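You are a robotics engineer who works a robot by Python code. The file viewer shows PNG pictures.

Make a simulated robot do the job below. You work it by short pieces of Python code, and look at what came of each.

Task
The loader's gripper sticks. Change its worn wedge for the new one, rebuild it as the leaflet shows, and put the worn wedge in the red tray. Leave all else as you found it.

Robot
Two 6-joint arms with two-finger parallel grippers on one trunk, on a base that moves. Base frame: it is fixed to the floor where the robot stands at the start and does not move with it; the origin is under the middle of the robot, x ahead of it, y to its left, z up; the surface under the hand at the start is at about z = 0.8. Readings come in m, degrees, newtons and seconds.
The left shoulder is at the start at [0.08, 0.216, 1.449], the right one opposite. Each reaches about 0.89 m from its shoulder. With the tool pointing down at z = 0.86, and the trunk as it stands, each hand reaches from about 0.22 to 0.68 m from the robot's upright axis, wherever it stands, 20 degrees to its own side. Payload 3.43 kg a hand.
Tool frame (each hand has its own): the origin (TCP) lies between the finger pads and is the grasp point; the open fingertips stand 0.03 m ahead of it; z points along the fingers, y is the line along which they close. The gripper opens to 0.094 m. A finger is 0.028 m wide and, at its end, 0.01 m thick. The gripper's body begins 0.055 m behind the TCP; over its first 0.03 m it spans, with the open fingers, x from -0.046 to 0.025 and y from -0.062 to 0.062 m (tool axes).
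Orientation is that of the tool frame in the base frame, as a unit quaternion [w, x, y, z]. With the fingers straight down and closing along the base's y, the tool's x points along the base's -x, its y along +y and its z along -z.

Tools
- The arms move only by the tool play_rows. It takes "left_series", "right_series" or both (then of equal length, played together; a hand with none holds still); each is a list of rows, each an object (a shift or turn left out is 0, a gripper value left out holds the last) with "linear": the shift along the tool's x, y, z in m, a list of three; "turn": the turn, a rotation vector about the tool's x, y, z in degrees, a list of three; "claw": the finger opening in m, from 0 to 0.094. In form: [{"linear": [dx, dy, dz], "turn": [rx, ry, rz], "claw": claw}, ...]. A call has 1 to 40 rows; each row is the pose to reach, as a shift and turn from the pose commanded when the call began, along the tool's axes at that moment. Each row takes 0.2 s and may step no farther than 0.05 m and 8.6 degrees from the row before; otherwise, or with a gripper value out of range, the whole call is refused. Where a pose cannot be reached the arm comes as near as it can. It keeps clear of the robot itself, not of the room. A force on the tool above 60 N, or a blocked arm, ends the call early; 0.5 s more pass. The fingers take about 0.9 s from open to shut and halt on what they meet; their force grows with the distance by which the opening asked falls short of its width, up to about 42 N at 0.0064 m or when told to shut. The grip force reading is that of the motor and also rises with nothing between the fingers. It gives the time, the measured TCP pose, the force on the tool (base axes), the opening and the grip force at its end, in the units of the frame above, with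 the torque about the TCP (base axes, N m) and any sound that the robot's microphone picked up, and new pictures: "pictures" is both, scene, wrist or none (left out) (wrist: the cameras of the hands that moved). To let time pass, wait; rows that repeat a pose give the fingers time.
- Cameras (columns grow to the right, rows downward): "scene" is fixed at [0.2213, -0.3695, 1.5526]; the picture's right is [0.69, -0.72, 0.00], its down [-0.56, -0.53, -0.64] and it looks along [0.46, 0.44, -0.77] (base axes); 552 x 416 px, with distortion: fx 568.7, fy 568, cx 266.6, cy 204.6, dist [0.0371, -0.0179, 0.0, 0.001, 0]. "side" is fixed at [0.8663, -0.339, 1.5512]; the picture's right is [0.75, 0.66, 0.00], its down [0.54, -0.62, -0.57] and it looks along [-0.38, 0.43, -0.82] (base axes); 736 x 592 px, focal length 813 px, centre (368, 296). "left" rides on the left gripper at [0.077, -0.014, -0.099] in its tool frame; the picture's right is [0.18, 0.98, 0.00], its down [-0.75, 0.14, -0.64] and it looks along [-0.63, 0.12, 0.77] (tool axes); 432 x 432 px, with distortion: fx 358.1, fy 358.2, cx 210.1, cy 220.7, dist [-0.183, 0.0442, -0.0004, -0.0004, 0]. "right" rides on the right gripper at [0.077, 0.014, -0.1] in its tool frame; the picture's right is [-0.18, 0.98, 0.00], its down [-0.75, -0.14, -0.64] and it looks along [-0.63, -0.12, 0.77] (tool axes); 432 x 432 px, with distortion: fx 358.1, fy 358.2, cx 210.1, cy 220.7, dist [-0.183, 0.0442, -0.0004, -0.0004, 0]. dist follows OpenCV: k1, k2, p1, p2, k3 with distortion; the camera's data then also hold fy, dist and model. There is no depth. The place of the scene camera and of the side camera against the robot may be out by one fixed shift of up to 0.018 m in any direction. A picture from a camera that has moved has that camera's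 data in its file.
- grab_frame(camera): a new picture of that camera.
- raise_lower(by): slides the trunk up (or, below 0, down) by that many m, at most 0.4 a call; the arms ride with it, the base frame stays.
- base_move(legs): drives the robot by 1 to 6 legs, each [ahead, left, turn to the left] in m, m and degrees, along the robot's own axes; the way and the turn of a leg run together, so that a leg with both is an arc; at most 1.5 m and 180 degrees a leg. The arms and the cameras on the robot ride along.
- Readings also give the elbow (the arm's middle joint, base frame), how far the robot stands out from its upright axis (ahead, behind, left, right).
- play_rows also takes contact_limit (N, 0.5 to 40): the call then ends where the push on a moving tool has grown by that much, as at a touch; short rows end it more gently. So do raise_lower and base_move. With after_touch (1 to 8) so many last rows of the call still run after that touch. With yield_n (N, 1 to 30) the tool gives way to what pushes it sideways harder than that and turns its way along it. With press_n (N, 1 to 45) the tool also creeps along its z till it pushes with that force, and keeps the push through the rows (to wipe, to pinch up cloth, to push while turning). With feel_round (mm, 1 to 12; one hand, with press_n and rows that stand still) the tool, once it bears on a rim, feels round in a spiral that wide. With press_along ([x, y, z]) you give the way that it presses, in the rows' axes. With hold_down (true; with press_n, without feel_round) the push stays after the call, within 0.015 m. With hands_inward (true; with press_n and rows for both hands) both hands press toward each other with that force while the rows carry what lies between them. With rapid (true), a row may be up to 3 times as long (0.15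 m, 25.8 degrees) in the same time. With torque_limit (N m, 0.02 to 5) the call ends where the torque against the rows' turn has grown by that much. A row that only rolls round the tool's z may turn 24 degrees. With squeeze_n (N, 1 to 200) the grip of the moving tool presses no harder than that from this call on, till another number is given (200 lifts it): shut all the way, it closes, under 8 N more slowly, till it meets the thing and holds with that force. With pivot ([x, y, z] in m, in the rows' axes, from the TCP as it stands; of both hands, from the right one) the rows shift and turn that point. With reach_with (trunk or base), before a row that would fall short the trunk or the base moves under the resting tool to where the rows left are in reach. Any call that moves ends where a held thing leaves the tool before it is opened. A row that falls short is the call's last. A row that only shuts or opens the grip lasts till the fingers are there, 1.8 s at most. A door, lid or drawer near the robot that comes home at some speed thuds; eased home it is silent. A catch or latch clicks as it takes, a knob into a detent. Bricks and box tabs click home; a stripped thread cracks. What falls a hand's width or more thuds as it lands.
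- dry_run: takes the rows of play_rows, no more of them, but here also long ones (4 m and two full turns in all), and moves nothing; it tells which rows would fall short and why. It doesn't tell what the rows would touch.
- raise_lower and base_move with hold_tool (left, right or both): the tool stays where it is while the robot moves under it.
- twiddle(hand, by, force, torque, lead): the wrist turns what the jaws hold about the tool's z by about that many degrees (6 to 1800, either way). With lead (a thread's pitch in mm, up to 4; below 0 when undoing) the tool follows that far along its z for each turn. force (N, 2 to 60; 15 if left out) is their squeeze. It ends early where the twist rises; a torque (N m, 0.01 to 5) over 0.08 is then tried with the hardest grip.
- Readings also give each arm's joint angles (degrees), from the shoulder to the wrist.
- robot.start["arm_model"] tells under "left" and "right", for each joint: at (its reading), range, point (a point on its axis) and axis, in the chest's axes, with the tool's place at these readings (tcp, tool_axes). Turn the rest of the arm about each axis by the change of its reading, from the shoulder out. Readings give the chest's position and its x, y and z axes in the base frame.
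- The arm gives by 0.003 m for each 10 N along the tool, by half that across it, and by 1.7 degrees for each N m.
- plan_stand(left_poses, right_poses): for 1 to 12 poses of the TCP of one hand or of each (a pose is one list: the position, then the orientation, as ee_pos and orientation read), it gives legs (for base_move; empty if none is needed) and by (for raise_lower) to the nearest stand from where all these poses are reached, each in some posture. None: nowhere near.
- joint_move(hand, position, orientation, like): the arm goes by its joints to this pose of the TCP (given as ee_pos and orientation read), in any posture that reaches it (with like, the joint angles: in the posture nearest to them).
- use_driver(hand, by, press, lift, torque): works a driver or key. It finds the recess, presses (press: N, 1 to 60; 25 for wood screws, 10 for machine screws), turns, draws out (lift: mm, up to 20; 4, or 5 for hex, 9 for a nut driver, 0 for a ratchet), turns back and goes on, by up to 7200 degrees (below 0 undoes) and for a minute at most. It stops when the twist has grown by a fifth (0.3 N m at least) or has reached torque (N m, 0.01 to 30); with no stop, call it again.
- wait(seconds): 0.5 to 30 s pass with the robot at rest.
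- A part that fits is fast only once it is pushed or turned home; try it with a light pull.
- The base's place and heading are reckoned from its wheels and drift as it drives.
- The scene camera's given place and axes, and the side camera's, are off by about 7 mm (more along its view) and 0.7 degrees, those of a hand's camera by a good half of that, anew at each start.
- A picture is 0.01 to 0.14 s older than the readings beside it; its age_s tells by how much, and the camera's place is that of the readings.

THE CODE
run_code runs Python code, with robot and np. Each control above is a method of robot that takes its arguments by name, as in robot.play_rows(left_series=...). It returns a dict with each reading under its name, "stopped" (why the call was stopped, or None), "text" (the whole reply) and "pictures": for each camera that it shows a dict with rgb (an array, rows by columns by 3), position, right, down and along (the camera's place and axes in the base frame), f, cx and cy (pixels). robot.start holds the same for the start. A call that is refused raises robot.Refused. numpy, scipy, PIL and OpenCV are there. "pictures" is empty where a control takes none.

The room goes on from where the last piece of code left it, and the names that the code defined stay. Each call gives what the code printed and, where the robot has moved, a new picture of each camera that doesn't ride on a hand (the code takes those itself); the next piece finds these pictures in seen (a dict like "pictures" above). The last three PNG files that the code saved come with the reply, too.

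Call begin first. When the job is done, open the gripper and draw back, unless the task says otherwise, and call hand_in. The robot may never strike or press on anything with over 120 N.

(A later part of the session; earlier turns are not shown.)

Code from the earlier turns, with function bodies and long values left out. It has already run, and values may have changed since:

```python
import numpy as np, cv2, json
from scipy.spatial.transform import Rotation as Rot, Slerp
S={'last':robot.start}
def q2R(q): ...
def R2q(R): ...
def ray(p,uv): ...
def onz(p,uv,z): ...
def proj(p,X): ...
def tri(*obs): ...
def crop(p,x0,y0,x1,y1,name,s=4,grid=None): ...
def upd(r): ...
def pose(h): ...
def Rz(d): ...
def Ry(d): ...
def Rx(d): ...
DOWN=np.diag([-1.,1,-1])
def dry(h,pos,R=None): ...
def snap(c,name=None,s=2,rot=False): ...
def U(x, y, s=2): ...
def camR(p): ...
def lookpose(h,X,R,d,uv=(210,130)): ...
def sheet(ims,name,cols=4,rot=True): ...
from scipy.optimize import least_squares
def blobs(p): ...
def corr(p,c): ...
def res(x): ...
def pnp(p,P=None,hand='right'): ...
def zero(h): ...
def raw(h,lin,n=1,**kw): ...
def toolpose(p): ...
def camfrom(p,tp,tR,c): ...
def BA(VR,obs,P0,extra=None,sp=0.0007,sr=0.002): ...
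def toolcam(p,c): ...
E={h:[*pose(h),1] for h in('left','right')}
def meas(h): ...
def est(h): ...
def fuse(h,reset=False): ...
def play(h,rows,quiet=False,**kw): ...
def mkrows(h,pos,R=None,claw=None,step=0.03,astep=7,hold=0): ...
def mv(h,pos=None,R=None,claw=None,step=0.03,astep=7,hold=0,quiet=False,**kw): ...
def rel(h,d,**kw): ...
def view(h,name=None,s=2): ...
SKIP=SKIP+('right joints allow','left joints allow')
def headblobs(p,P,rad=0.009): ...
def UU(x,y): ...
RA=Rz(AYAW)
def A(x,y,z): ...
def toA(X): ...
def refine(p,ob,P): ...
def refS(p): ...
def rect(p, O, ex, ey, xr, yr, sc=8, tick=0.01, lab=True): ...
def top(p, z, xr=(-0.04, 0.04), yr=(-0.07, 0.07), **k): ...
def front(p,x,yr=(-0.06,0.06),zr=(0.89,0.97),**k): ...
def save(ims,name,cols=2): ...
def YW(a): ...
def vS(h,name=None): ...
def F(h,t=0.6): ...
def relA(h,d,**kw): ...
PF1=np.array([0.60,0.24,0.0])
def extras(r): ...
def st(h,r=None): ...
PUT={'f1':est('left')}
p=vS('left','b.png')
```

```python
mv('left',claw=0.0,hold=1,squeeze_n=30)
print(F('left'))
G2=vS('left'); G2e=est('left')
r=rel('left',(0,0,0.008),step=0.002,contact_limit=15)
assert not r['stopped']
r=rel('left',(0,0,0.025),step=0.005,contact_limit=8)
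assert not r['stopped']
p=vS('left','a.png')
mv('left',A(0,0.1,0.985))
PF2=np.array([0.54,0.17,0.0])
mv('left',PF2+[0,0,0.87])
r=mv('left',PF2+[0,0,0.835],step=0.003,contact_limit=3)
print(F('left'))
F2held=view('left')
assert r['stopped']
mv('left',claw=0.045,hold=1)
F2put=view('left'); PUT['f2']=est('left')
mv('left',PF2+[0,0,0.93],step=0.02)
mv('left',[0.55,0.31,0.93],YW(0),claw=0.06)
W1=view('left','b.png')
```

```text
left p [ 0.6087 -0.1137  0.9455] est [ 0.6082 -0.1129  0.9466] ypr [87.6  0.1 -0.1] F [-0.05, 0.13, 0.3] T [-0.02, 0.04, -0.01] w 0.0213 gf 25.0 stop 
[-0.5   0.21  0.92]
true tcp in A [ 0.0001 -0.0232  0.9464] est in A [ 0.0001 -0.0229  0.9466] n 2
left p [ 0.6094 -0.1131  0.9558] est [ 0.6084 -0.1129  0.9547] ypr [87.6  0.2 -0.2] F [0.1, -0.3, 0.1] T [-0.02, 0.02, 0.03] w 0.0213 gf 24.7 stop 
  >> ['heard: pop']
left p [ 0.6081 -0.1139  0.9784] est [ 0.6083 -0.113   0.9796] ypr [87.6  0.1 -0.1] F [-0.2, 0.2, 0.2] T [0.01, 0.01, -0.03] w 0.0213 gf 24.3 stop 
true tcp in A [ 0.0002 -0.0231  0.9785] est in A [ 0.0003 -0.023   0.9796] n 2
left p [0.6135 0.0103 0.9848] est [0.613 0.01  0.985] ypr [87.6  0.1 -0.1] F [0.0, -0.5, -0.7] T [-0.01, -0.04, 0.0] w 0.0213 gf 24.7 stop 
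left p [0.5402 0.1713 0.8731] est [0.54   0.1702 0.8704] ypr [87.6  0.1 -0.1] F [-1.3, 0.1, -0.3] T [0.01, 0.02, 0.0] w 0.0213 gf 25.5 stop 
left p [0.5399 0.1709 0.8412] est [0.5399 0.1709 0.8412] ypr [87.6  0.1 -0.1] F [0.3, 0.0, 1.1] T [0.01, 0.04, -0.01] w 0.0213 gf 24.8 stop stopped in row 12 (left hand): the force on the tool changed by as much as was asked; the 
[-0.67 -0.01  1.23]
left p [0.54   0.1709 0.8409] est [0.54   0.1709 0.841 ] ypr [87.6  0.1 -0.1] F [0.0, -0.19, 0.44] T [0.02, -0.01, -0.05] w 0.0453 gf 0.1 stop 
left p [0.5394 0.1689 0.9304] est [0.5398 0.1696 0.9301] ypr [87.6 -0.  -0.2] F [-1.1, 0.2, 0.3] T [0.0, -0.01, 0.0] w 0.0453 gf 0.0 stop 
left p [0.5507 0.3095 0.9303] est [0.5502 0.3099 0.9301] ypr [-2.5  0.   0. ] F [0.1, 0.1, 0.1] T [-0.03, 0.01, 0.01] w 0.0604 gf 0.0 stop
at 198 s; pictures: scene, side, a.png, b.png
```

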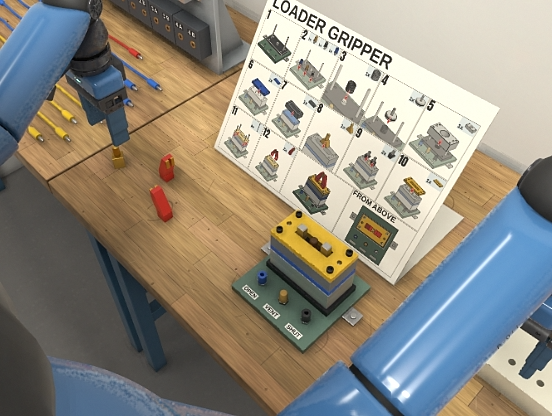

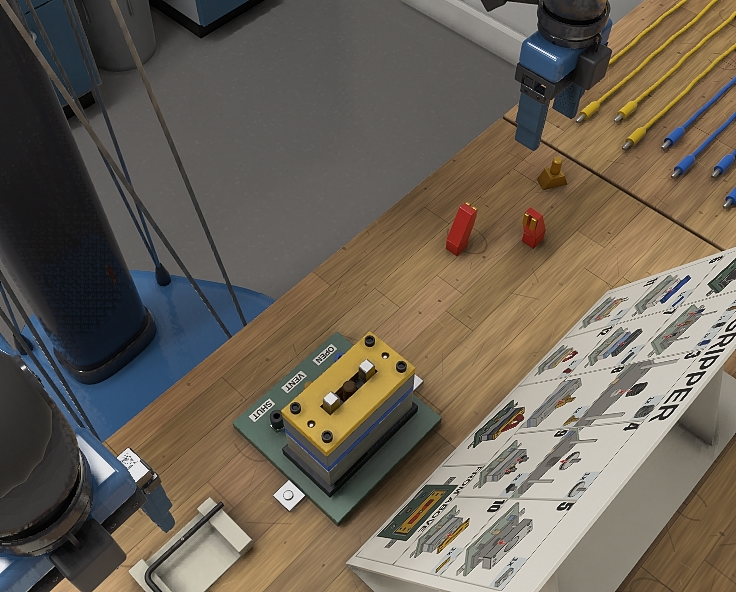

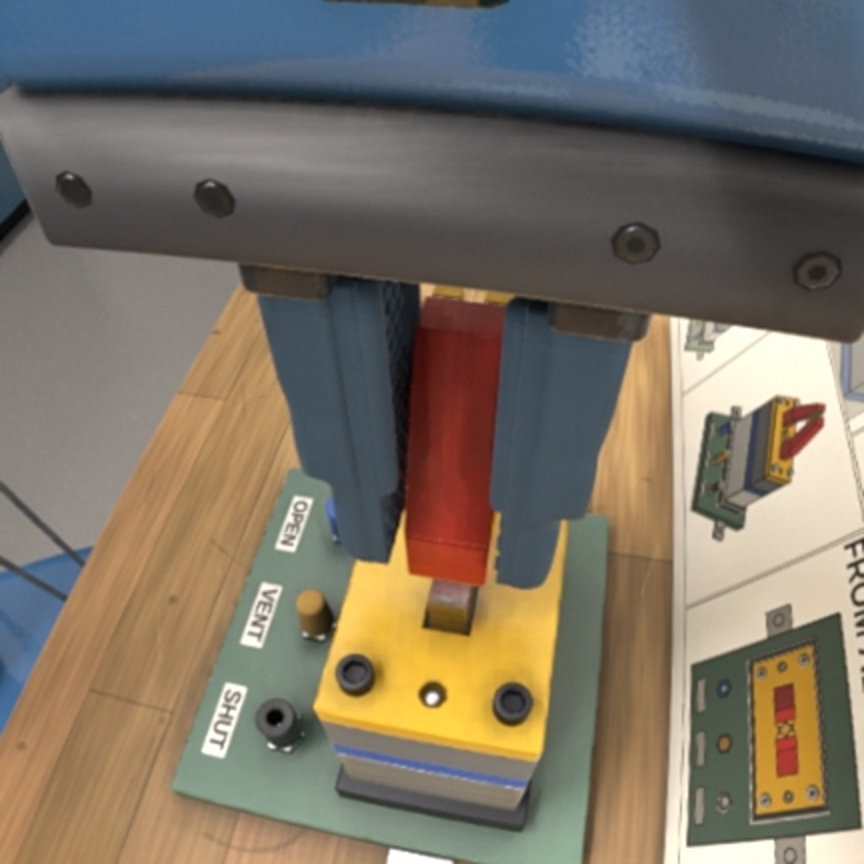

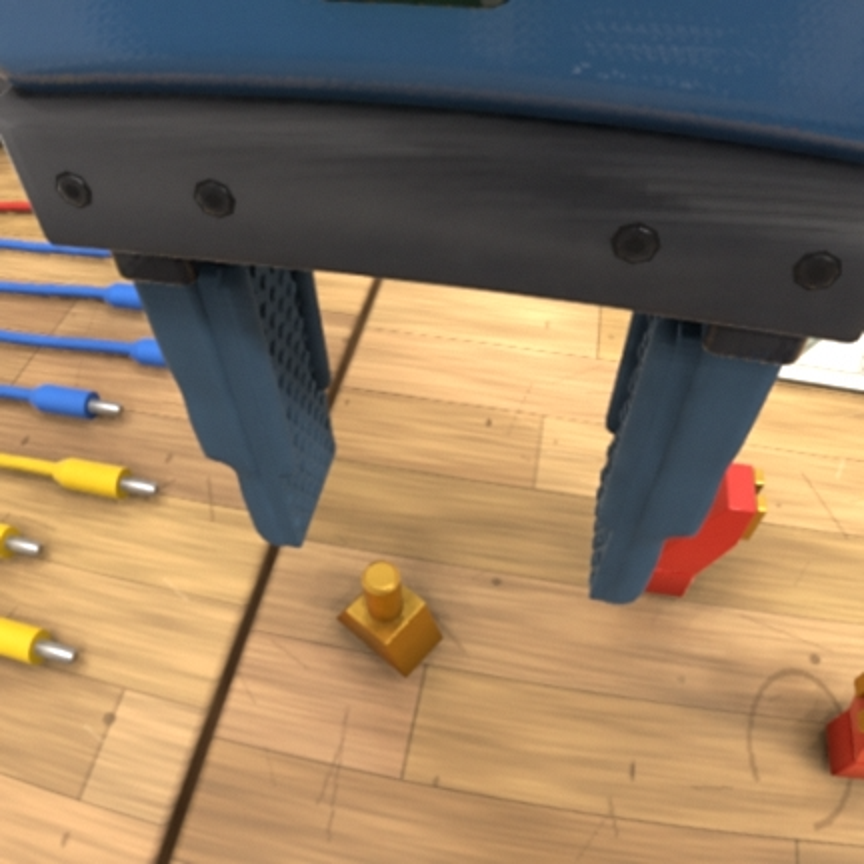

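```python
c=[onz(W1,U(*a),0.8) for a in [(338,618),(407,676),(443,636)]]
print(c, np.linalg.norm(c[0]-c[1]),np.linalg.norm(c[2]-c[1]),(c[0]+c[2])/2, np.degrees(np.arctan2(*(c[0]-c[1])[[1,0]])), np.degrees(np.arctan2(*(c[2]-c[1])[[1,0]])))
Wc=(c[0]+c[2])/2
mv('left',[Wc[0]-0.005,Wc[1]-0.005,0.90],Rz(45)@DOWN)
W2=view('left','a.png')
mv('left',[Wc[0]-0.02,Wc[1]+0.02,0.90],Rz(-45)@DOWN)
W3=view('left','b.png')
```

```text
[array([0.5652, 0.3512, 0.8   ]), array([0.5482, 0.3234, 0.8   ]), array([0.5643, 0.3136, 0.8   ])] 0.03254081627050266 0.01882405447660004 [0.5647 0.3324 0.8   ] 58.53026040550592 -31.343857131082522
left p [0.5595 0.3272 0.9002] est [0.5597 0.3273 0.9   ] ypr [45.4 -0.   0.1] F [0.3, -0.3, -0.2] T [-0.01, -0.02, 0.05] w 0.0604 gf 0.1 stop 
left p [0.5436 0.3523 0.9001] est [0.5445 0.3524 0.9   ] ypr [-45.2   0.1  -0.1] F [0.4, -0.5, 0.1] T [0.01, -0.02, 0.0] w 0.0604 gf 0.0 stop
at 204 s; pictures: scene, side, a.png, b.png
```

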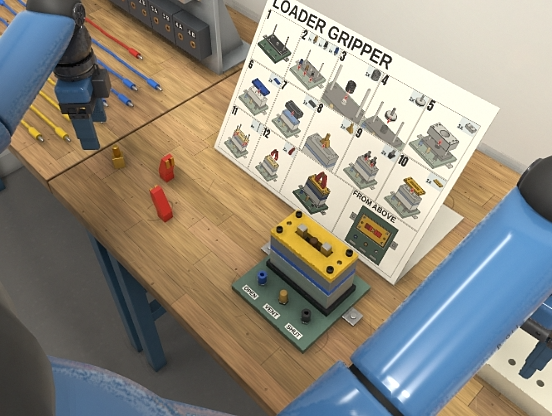

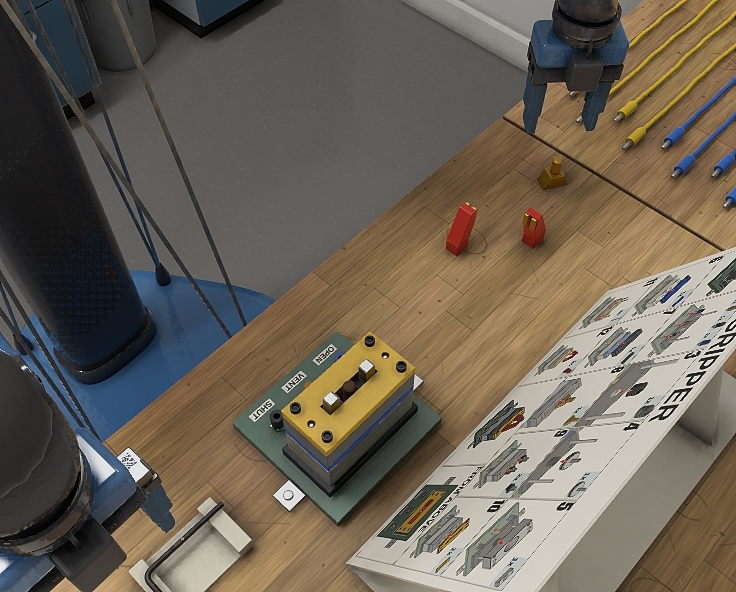

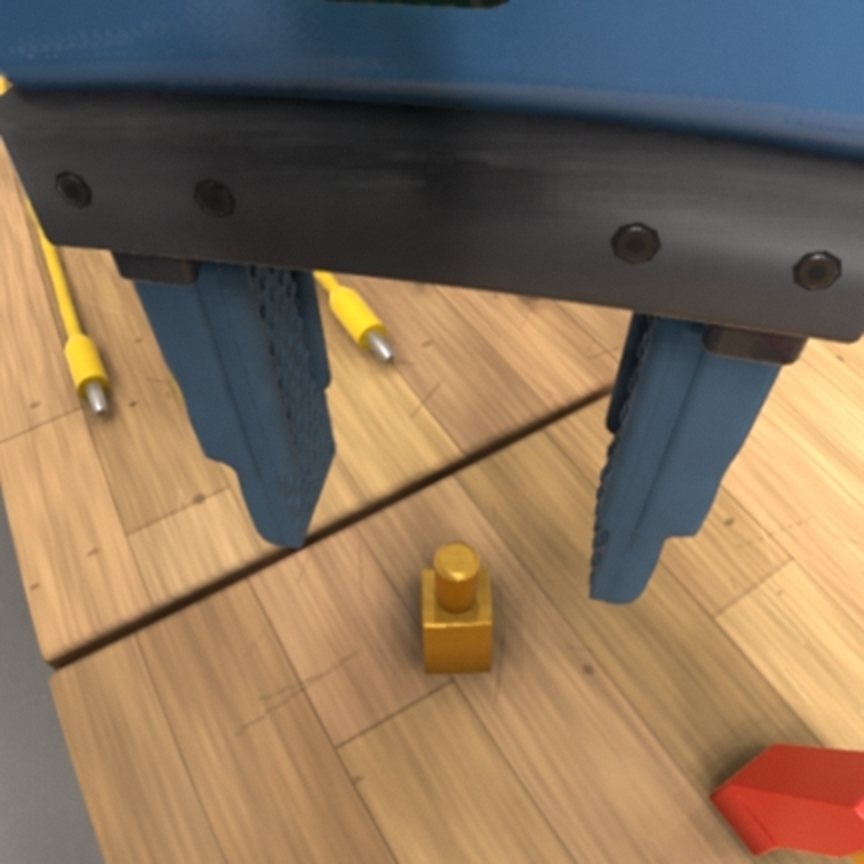

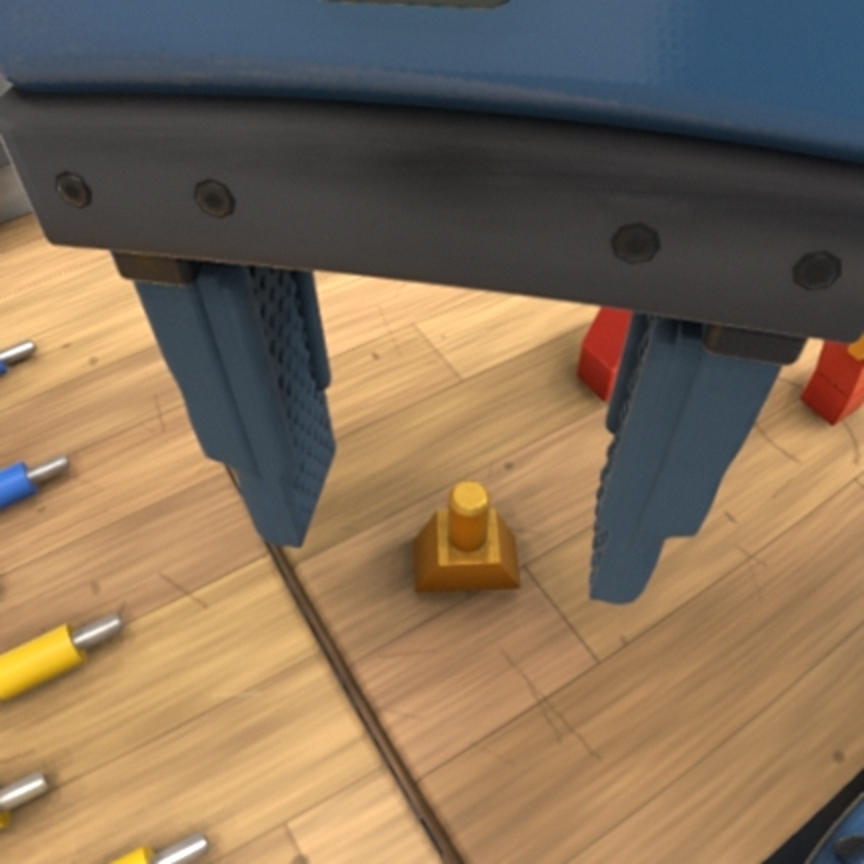

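```python
print('stem top',tri((W1,U(381,578)),(W2,U(456,562)),(W3,U(469,498))))
print('shoulder',tri((W2,U(423,624)),(W3,U(500,508))),tri((W2,U(492,622)),(W3,U(437,510))))
a,b=onz(W3,U(416,591),0.8),onz(W3,U(521,588),0.8); print(a,b,np.linalg.norm(a-b),np.degrees(np.arctan2(*(a-b)[[1,0]])))
a,b=onz(W2,U(424,673),0.8),onz(W2,U(491,671),0.8); print(a,b,np.linalg.norm(a-b),np.degrees(np.arctan2(*(a-b)[[1,0]])))
Wt=tri((W1,U(381,578)),(W2,U(456,562)),(W3,U(469,498)))[0]
Rw=Rz(58.5)@DOWN
mv('left',[Wt[0],Wt[1],0.90],Rw,claw=0.045)
mv('left',[Wt[0],Wt[1],0.835],step=0.01,contact_limit=4)
p=view('left','a.png')
```

```text
stem top (array([0.5647, 0.3328, 0.8367]), [0.0003, 0.0001, 0.0003])
shoulder (array([0.553 , 0.3257, 0.8341]), [0.0047, 0.0047]) (array([0.5796, 0.3283, 0.7995]), [0.0059, 0.0059])
[0.5644 0.3518 0.8   ] [0.5466 0.3239 0.8   ] 0.032993550107593535 57.50224463520751
[0.5476 0.3237 0.8   ] [0.5642 0.3132 0.8   ] 0.01961172612100611 147.6750753064556
left p [0.5644 0.3329 0.8999] est [0.5646 0.3328 0.9   ] ypr [58.7  0.   0.2] F [-0.2, -0.3, 0.4] T [0.03, -0.02, 0.01] w 0.0446 gf 0.0 stop 
left p [0.5646 0.3332 0.8359] est [0.5647 0.3328 0.8351] ypr [58.4  0.2  0.1] F [0.5, -0.7, -0.4] T [-0.01, 0.01, 0.0] w 0.0446 gf 0.0 stop
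at 211 s; pictures: scene, side, a.png
```

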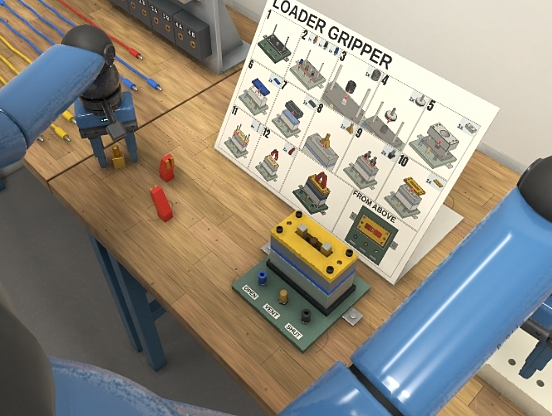

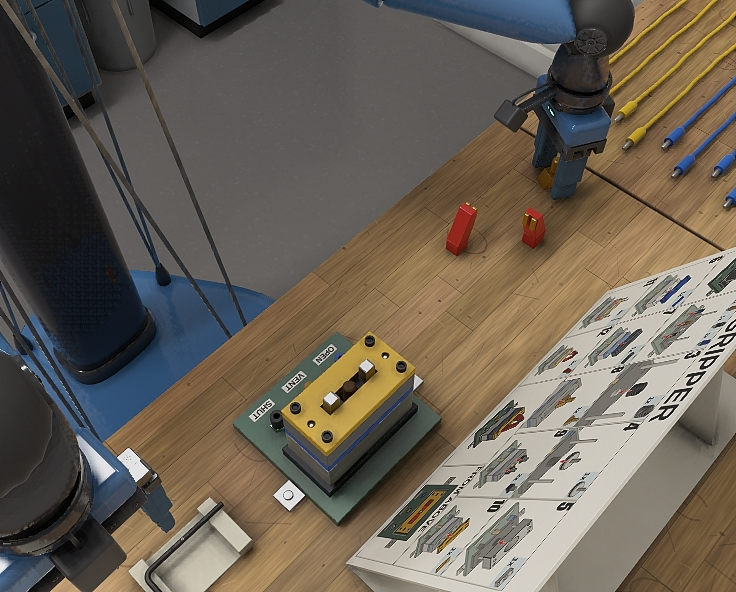

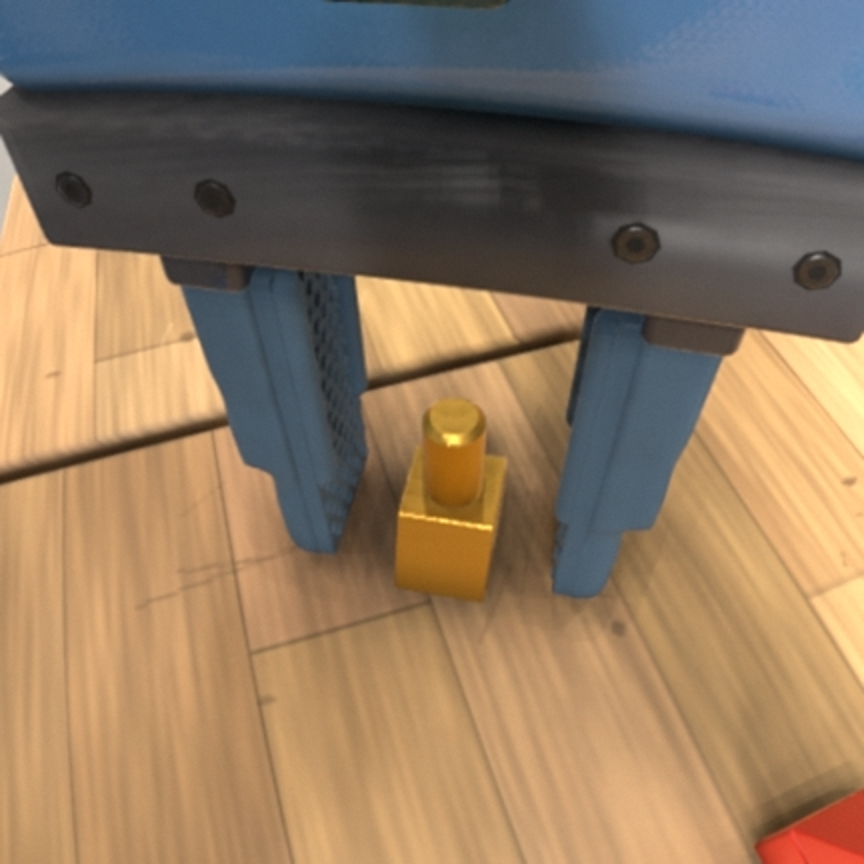

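```python
mv('left',claw=0.0,hold=1,squeeze_n=20)
mv('left',[Wt[0],Wt[1],0.93],step=0.02)
PW=np.array([0.52,0.06,0])
mv('left',PW+[0,0,0.93],YW(90))
mv('left',PW+[0,0,0.855])
r=mv('left',PW+[0,0,0.828],step=0.003,contact_limit=3)
assert r['stopped']
mv('left',claw=0.045,hold=1)
mv('left',PW+[0,0,0.93],step=0.02)
W4=view('left','a.png')
mv('left',[0.58,0.2,0.99],YW(0))
mv('right',[0.57,-0.28,0.90],DOWN)
K1=view('right')
mv('right',[0.57,-0.27,0.89],Rz(-90)@DOWN)
K2=view('right','b.png')
mv('right',[0.57,-0.30,0.89],Rz(-45)@DOWN)
K3=view('right')
save([rect(p,[0.58,-0.28,0.8225],[0,-1,0],[1,0,0],(-0.07,0.07),(-0.04,0.04),sc=7) for p in (K1,K2,K3)],'c.png',2)
```

```text
left p [0.5625 0.333  0.835 ] est [0.5644 0.3328 0.8351] ypr [58.6  0.1  0.1] F [-0.05, 0.0, 0.2] T [-0.05, 0.05, -0.02] w 0.0195 gf 16.6 stop 
left p [0.5638 0.3319 0.9304] est [0.5646 0.3327 0.93  ] ypr [58.6  0.2  0.1] F [-0.1, 0.0, -1.3] T [0.0, -0.03, -0.03] w 0.0195 gf 16.2 stop 
left p [0.5218 0.0586 0.9318] est [0.5202 0.0598 0.9302] ypr [87.6 -0.3  0. ] F [0.1, 0.2, -0.4] T [-0.02, -0.02, -0.01] w 0.0195 gf 16.5 stop 
left p [0.5214 0.0606 0.8553] est [0.5202 0.0601 0.855 ] ypr [87.5 -0.3  0. ] F [-0.5, -0.5, -0.9] T [0.01, 0.01, 0.03] w 0.0195 gf 16.6 stop 
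left p [0.5202 0.0599 0.8347] est [0.5202 0.0599 0.8347] ypr [87.5 -0.3  0. ] F [0.1, -0.6, -0.3] T [0.0, -0.01, 0.02] w 0.0195 gf 17.3 stop stopped in row 9 (left hand): the force on the tool changed by as much as was asked; the c
left p [0.5203 0.0599 0.8345] est [0.5202 0.0599 0.8346] ypr [87.5 -0.3  0. ] F [0.16, -0.08, -0.02] T [0.03, -0.01, -0.01] w 0.0455 gf 0.0 stop 
left p [0.5205 0.0604 0.9309] est [0.5202 0.0601 0.9303] ypr [87.5 -0.3  0. ] F [-1.4, -0.2, 0.9] T [-0.02, -0.03, 0.03] w 0.0455 gf 0.1 stop 
left p [0.577  0.2009 0.9892] est [0.5792 0.2002 0.9898] ypr [-2.2 -0.4 -0.3] F [0.2, -0.1, -0.3] T [-0.01, 0.0, 0.0] w 0.0455 gf 0.0 stop 
right p [ 0.5711 -0.2808  0.901 ] est [ 0.5701 -0.2801  0.9001] ypr [-0.1 -0.1 -0.1] F [-0.2, 1.1, -0.3] T [-0.01, 0.0, -0.01] w 0.094 gf 0.1 stop 
right p [ 0.5706 -0.2703  0.8897] est [ 0.5701 -0.27    0.89  ] ypr [-90.   -0.1  -0.1] F [0.1, 0.8, -0.7] T [-0.01, 0.02, -0.01] w 0.094 gf 0.0 stop 
right p [ 0.5703 -0.3     0.8899] est [ 0.57 -0.3   0.89] ypr [-45.   0.   0.] F [0.1, 0.0, 0.2] T [-0.04, 0.01, -0.02] w 0.094 gf 0.1 stop
at 234 s; pictures: scene, side, a.png, b.png, c.png
```

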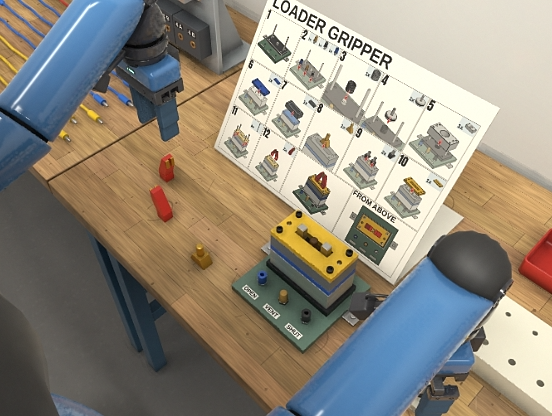

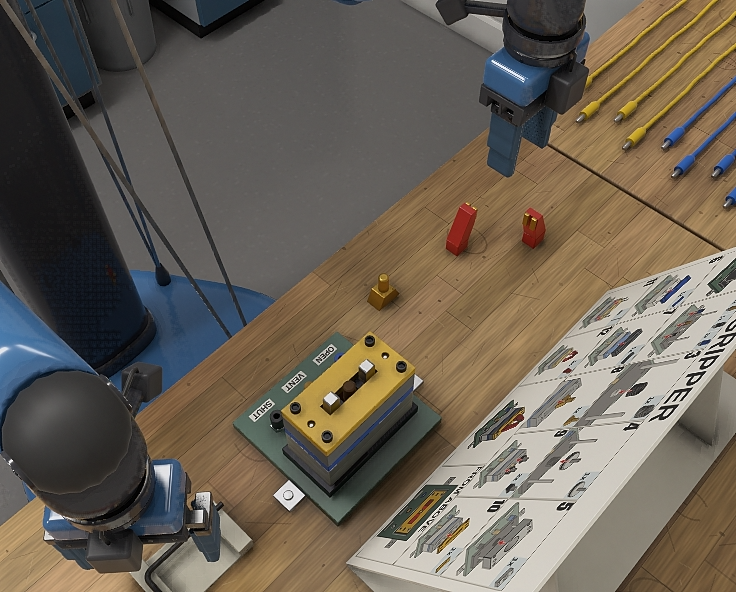

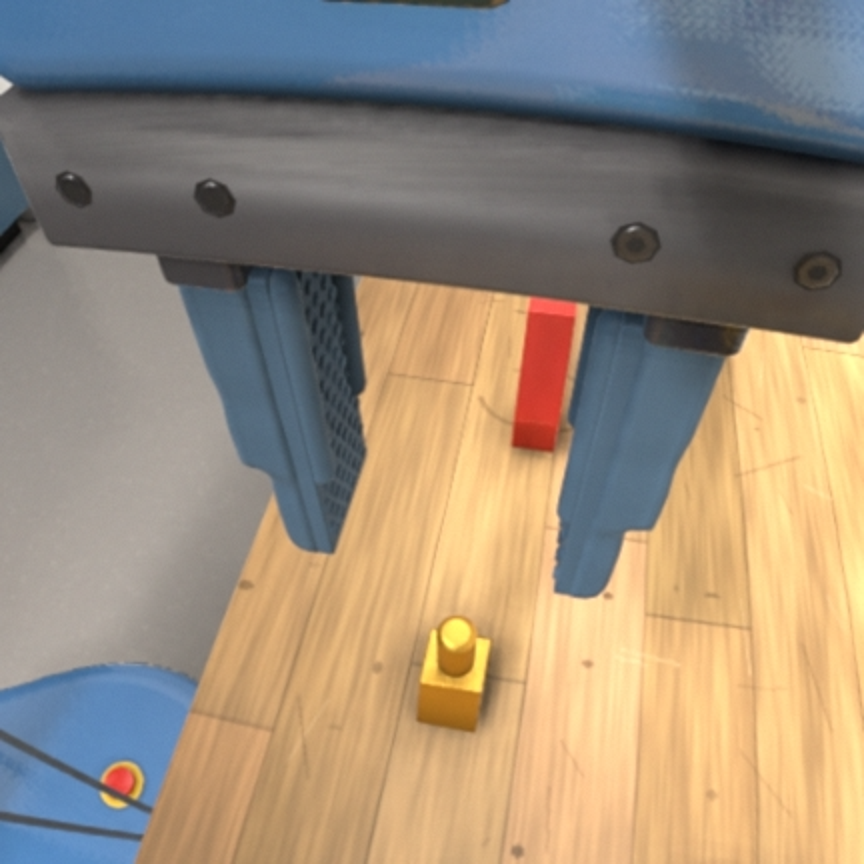

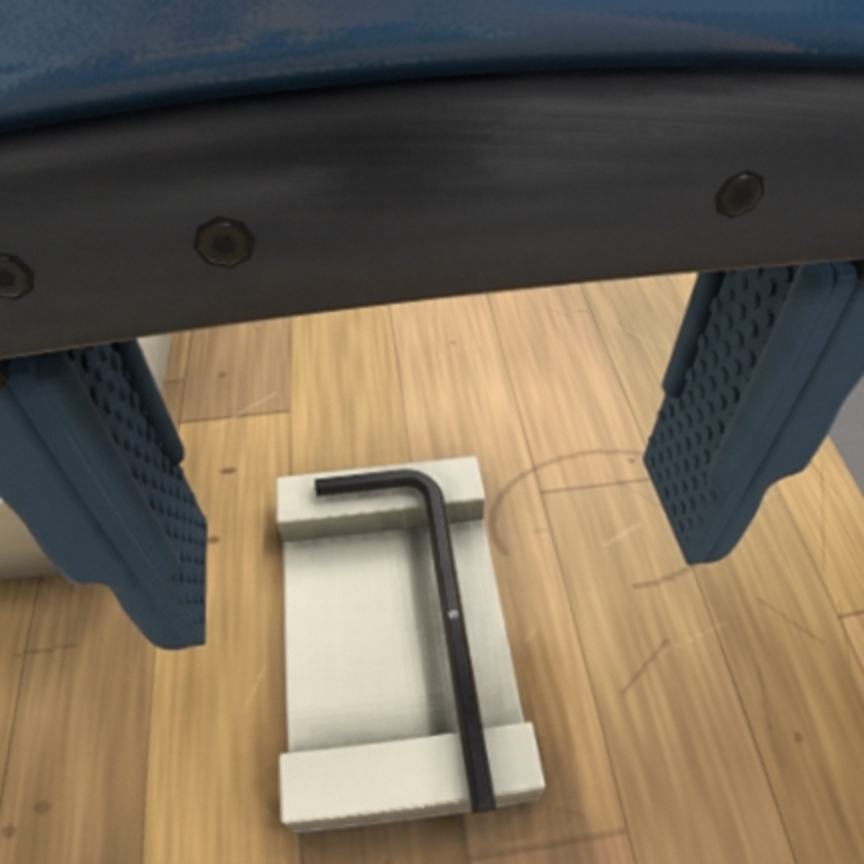

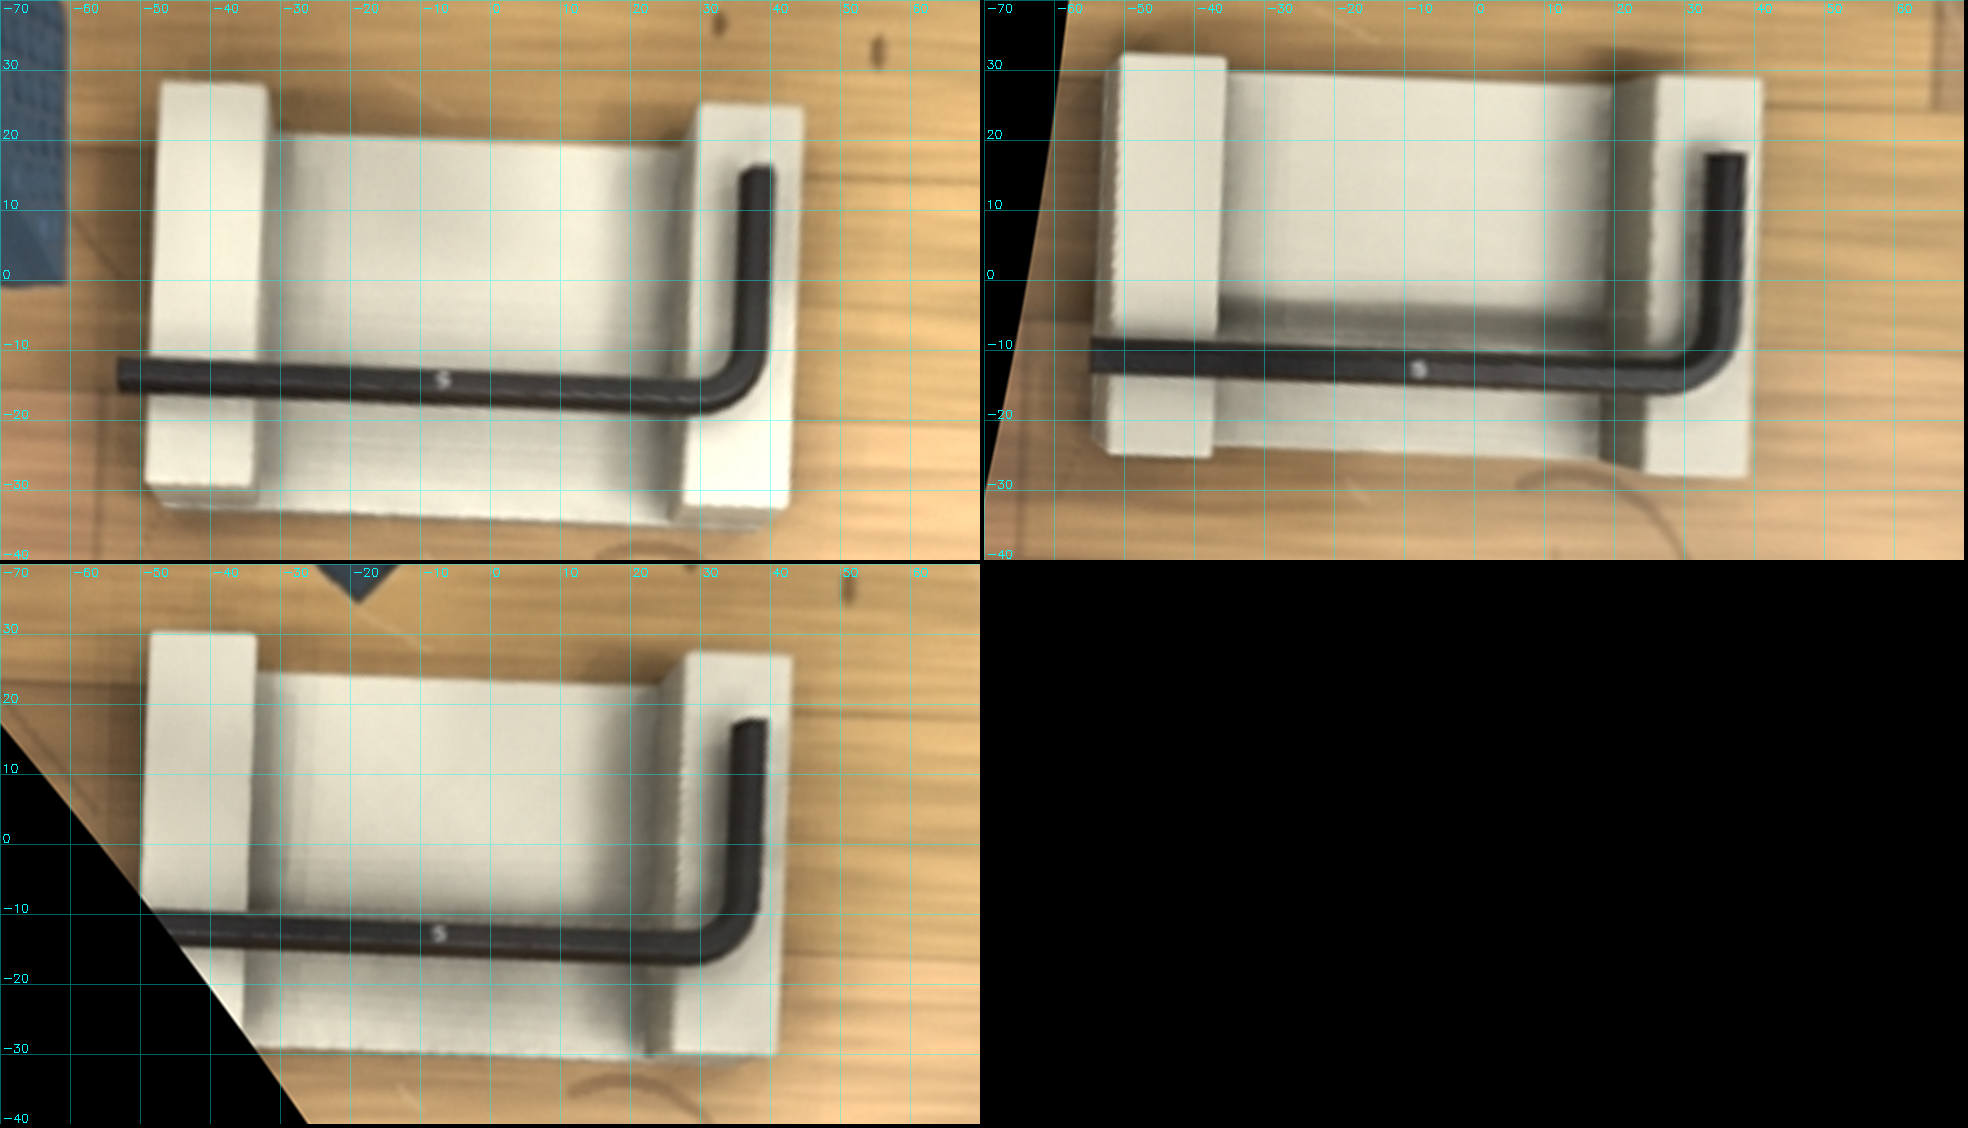

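```python
ZK=0.8185
mv('right',[0.5675,-0.263,0.90],YW(90),claw=0.03)
K4=view('right')
save([rect(p,[0.58,-0.28,ZK],[0,-1,0],[1,0,0],(-0.07,0.07),(-0.04,0.04),sc=7) for p in (K1,K2,K3,K4)],'c.png',2)
# test handover poses
HP=np.array([0.58,-0.06,1.06]); kd=np.array([0,-1,-1])/2**.5
RH_R=Rx(45)@Rz(-90)@DOWN; RH_L=Rx(-45)@DOWN
print(RH_R,RH_L)
dry('right',HP,RH_R); dry('left',HP-kd*0.048,RH_L)
```

```text
right p [ 0.569  -0.2647  0.9009] est [ 0.5677 -0.2632  0.9001] ypr [88.1  0.2 -0. ] F [0.2, 0.8, 0.3] T [-0.03, 0.01, -0.02] w 0.03 gf 0.1 stop 
[[-0.      1.      0.    ]
 [ 0.7071  0.      0.7071]
 [ 0.7071  0.     -0.7071]] [[-1.      0.      0.    ]
 [ 0.      0.7071 -0.7071]
 [ 0.     -0.7071 -0.7071]]
right hand would fall short: row 7, 8, 9, 10, 11, 12, 13, 14, 15, 16, 17, 18, 19, 20, 21, 22, 23, 24, 25, 26 (row 7: joint 5 at its end (1 is at the shoulder); short by 0.005 m and 3.0 degrees; another posture of the arm reaches the last pose; with reach_with the robot looks for a place from which the rows are in reach)
left hand would fall short: row 1, 2, 3, 4, 5, 6, 7, 8, 9 (row 1: joint 5 at its end (1 is at the shoulder); short by 0.01 m and 2.0 degrees; another posture of the arm reaches the last pose; with reach_with the robot looks for a place from which the rows are in reach)
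at 239 s; pictures: scene, side, c.png
```

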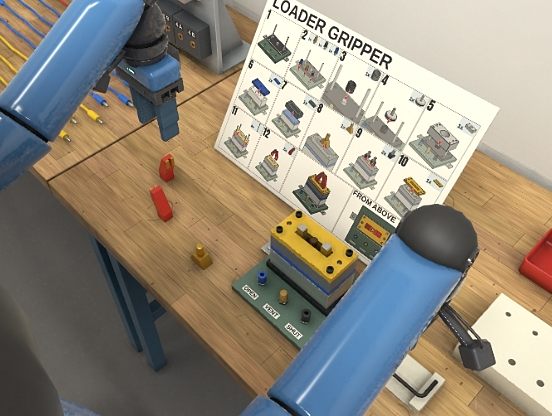

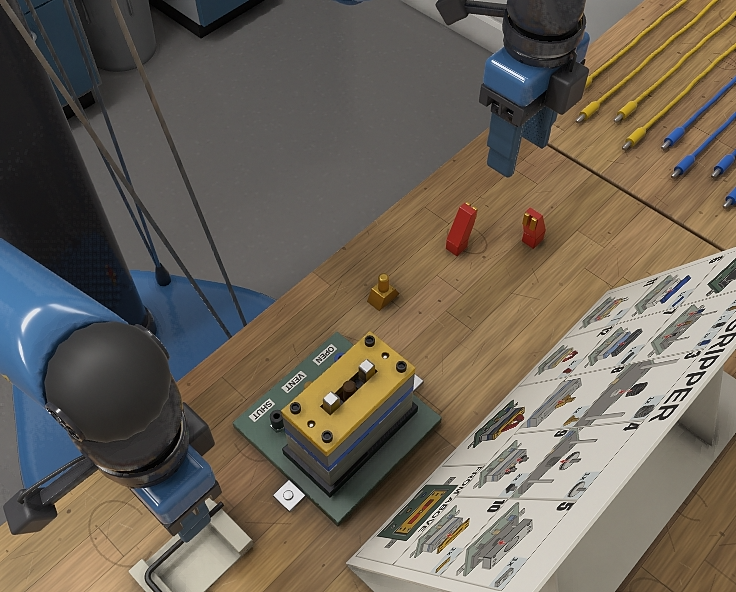

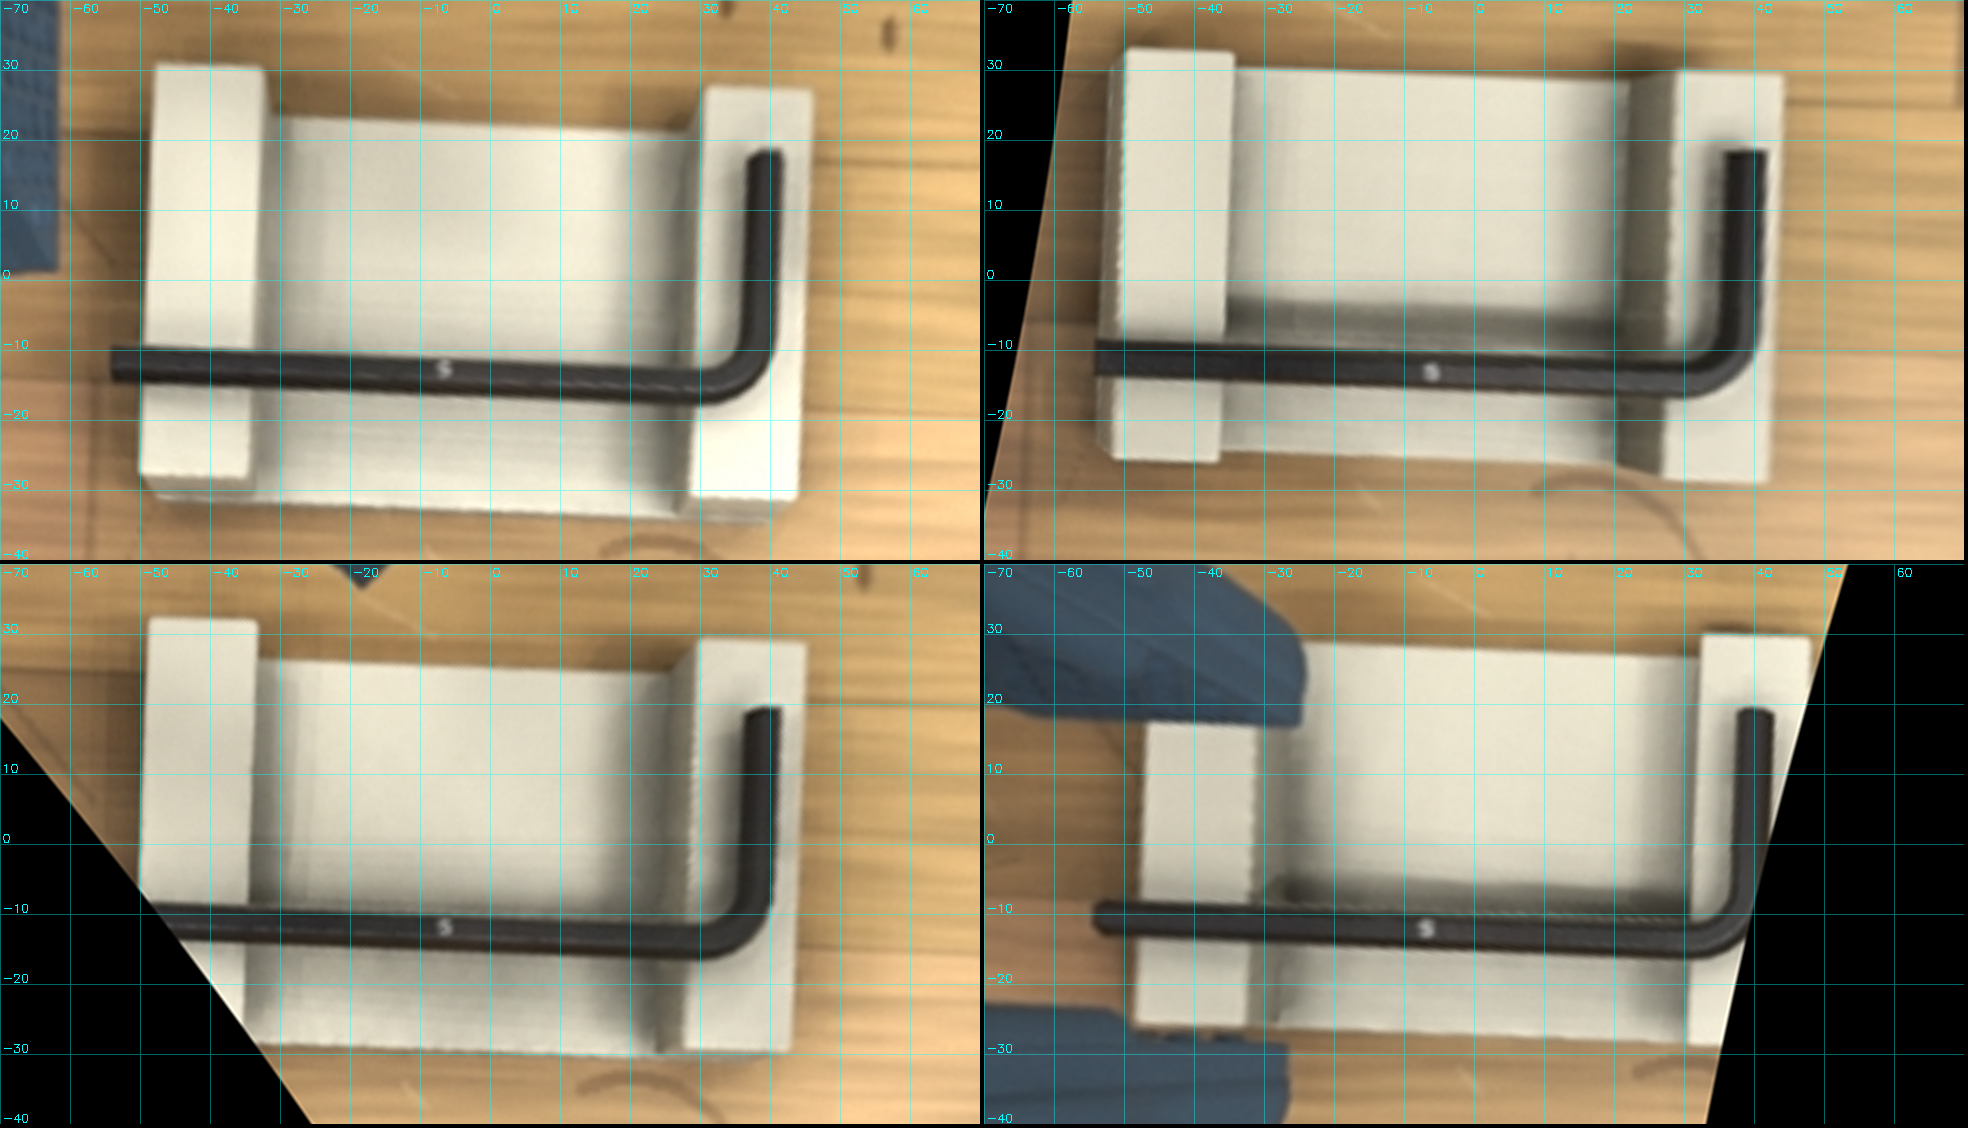

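```python
AM=robot.start['arm_model']
def fk(h,q):
    m=AM[h]; R=np.eye(3); t=np.zeros(3)
    for i in range(7):
        ax=np.array(m['axis'][i])
        if not ax.any(): continue
        Ri=Rot.from_rotvec(ax/np.linalg.norm(ax)*np.radians(q[i]-m['at'][i])).as_matrix(); pt=np.array(m['point'][i])
        t=t+R@(pt-Ri@pt); R=R@Ri
    return np.array(S['last']['chest position'])+R@np.array(m['tcp'])+t, R@np.array(m['tool_axes']).T
def ik(h,P,R,q0=None):
    q0=np.array(S['last'][h+'_joint angles'] if q0 is None else q0,float)
    def f(q):
        p,Rr=fk(h,q); return np.r_[(p-P)*10,Rot.from_matrix(Rr@R.T).as_rotvec(),(q-q0)*1e-5]
    s=least_squares(f,q0); return s.x.round(1),round(float(np.abs(s.fun[:6]).max()),4)
print(fk('left',S['last']['left_joint angles']),pose('left'))
for HP,pit in [((0.58,-0.07,1.0),0),((0.60,-0.07,1.0),-15),((0.62,-0.07,1.02),-25),((0.6,-0.07,1.0),-30)]:
    T=Ry(pit); RR=T@RH_R; RL=T@RH_L; HP=np.array(HP)
    print(HP,pit,ik('right',HP-RR[:,2]*0.019,RR,[0,20,0,90,0,-100,90]),ik('left',HP-RL[:,2]*0.048,RL,[0,20,0,90,0,-100,0]),ik('left',HP-RL[:,2]*0.13,RL,[0,20,0,90,0,-100,0]))
```

```text
(array([0.5772, 0.1998, 0.9891]), array([[-0.9993,  0.0368,  0.006 ],
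       [ 0.0368,  0.9993, -0.004 ],
       [-0.0061, -0.0038, -1.    ]])) (array([0.5772, 0.2007, 0.9889]), array([[-0.9993,  0.036 ,  0.0059],
       [ 0.036 ,  0.9993, -0.0041],
       [-0.0061, -0.0039, -1.    ]]))
[ 0.58 -0.07  1.  ] 0 (array([ -8.3,  10.3,  -0. ,  97.3,  44.8, -96.6, 108.2]), 0.0) (array([  -4.7,   10.5,   -0. ,  100.7,   46. , -101.6,   18.5]), 0.0) (array([   3.3,   13.5,   -0. ,  107.7,   50.4, -113.7,   21.2]), 0.0)
[ 0.6  -0.07  1.  ] -15 (array([ -8.8,   6.9,  -0. , 100.6,  42.3, -86. ,  97.9]), 0.0) (array([ -5.1,   6.3,   0. , 105. ,  43.5, -91.2,   7.8]), 0.0) (array([   3.7,    7. ,   -0. ,  114.8,   47.7, -104.1,    9.9]), 0.0)
[ 0.62 -0.07  1.02] -25 (array([ -8.9,   6.3,   0. , 103.3,  41.4, -80.4,  92.3]), 0.0) (array([ -5.2,   5.3,  -0. , 108. ,  42.8, -85.5,   2.2]), 0.0) (array([  3.9,   4.7,  -0. , 118.9,  47.2, -98.4,   3.8]), 0.0)
[ 0.6  -0.07  1.  ] -30 (array([ -9.7,   0.6,  -0. , 105.2,  41.6, -73.6,  86.8]), 0.0) (array([ -5.7,  -1. ,  -0. , 110.2,  43. , -78.7,  -3.7]), 0.0) (array([  4.4,  -3.1,   0. , 122. ,  47.1, -92. ,  -3.4]), 0.0)
at 239 s; pictures: none, as the robot has not moved
```

```python
mv('right',[0.5678,-0.264,0.87],YW(90),claw=0.022)
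r=mv('right',[0.5678,-0.264,0.8375],step=0.004,contact_limit=3)
K5=view('right')
mv('right',claw=0.0,hold=1,squeeze_n=30)
print(F('right'))
K6=view('right'); PUT['key']=est('right')
rel('right',(0,0,0.03),step=0.005)
K7=view('right')
sheet([K5,K6,K7],'a.png',3)
```

```text
right p [ 0.567  -0.2644  0.87  ] est [ 0.5677 -0.264   0.87  ] ypr [87.9  0.2  0.2] F [0.0, 1.0, 1.1] T [-0.01, 0.02, -0.03] w 0.022 gf 0.1 stop 
right p [ 0.5684 -0.2625  0.8375] est [ 0.5679 -0.2638  0.8375] ypr [87.9  0.2 -0. ] F [0.1, 0.6, 0.2] T [-0.03, -0.01, -0.01] w 0.022 gf 0.1 stop 
right p [ 0.5682 -0.2636  0.8363] est [ 0.5679 -0.2638  0.8374] ypr [87.9 -0.  -0.2] F [0.01, -0.12, -0.01] T [0.02, 0.0, 0.01] w 0.0047 gf 26.1 stop 
[-0.27  0.18 -0.23]
right p [ 0.5677 -0.2652  0.8675] est [ 0.5679 -0.264   0.8674] ypr [87.9 -0.1 -0.1] F [0.4, -0.4, -0.3] T [-0.02, -0.04, -0.01] w 0.0047 gf 26.0 stop
at 249 s; pictures: scene, side, a.png
```

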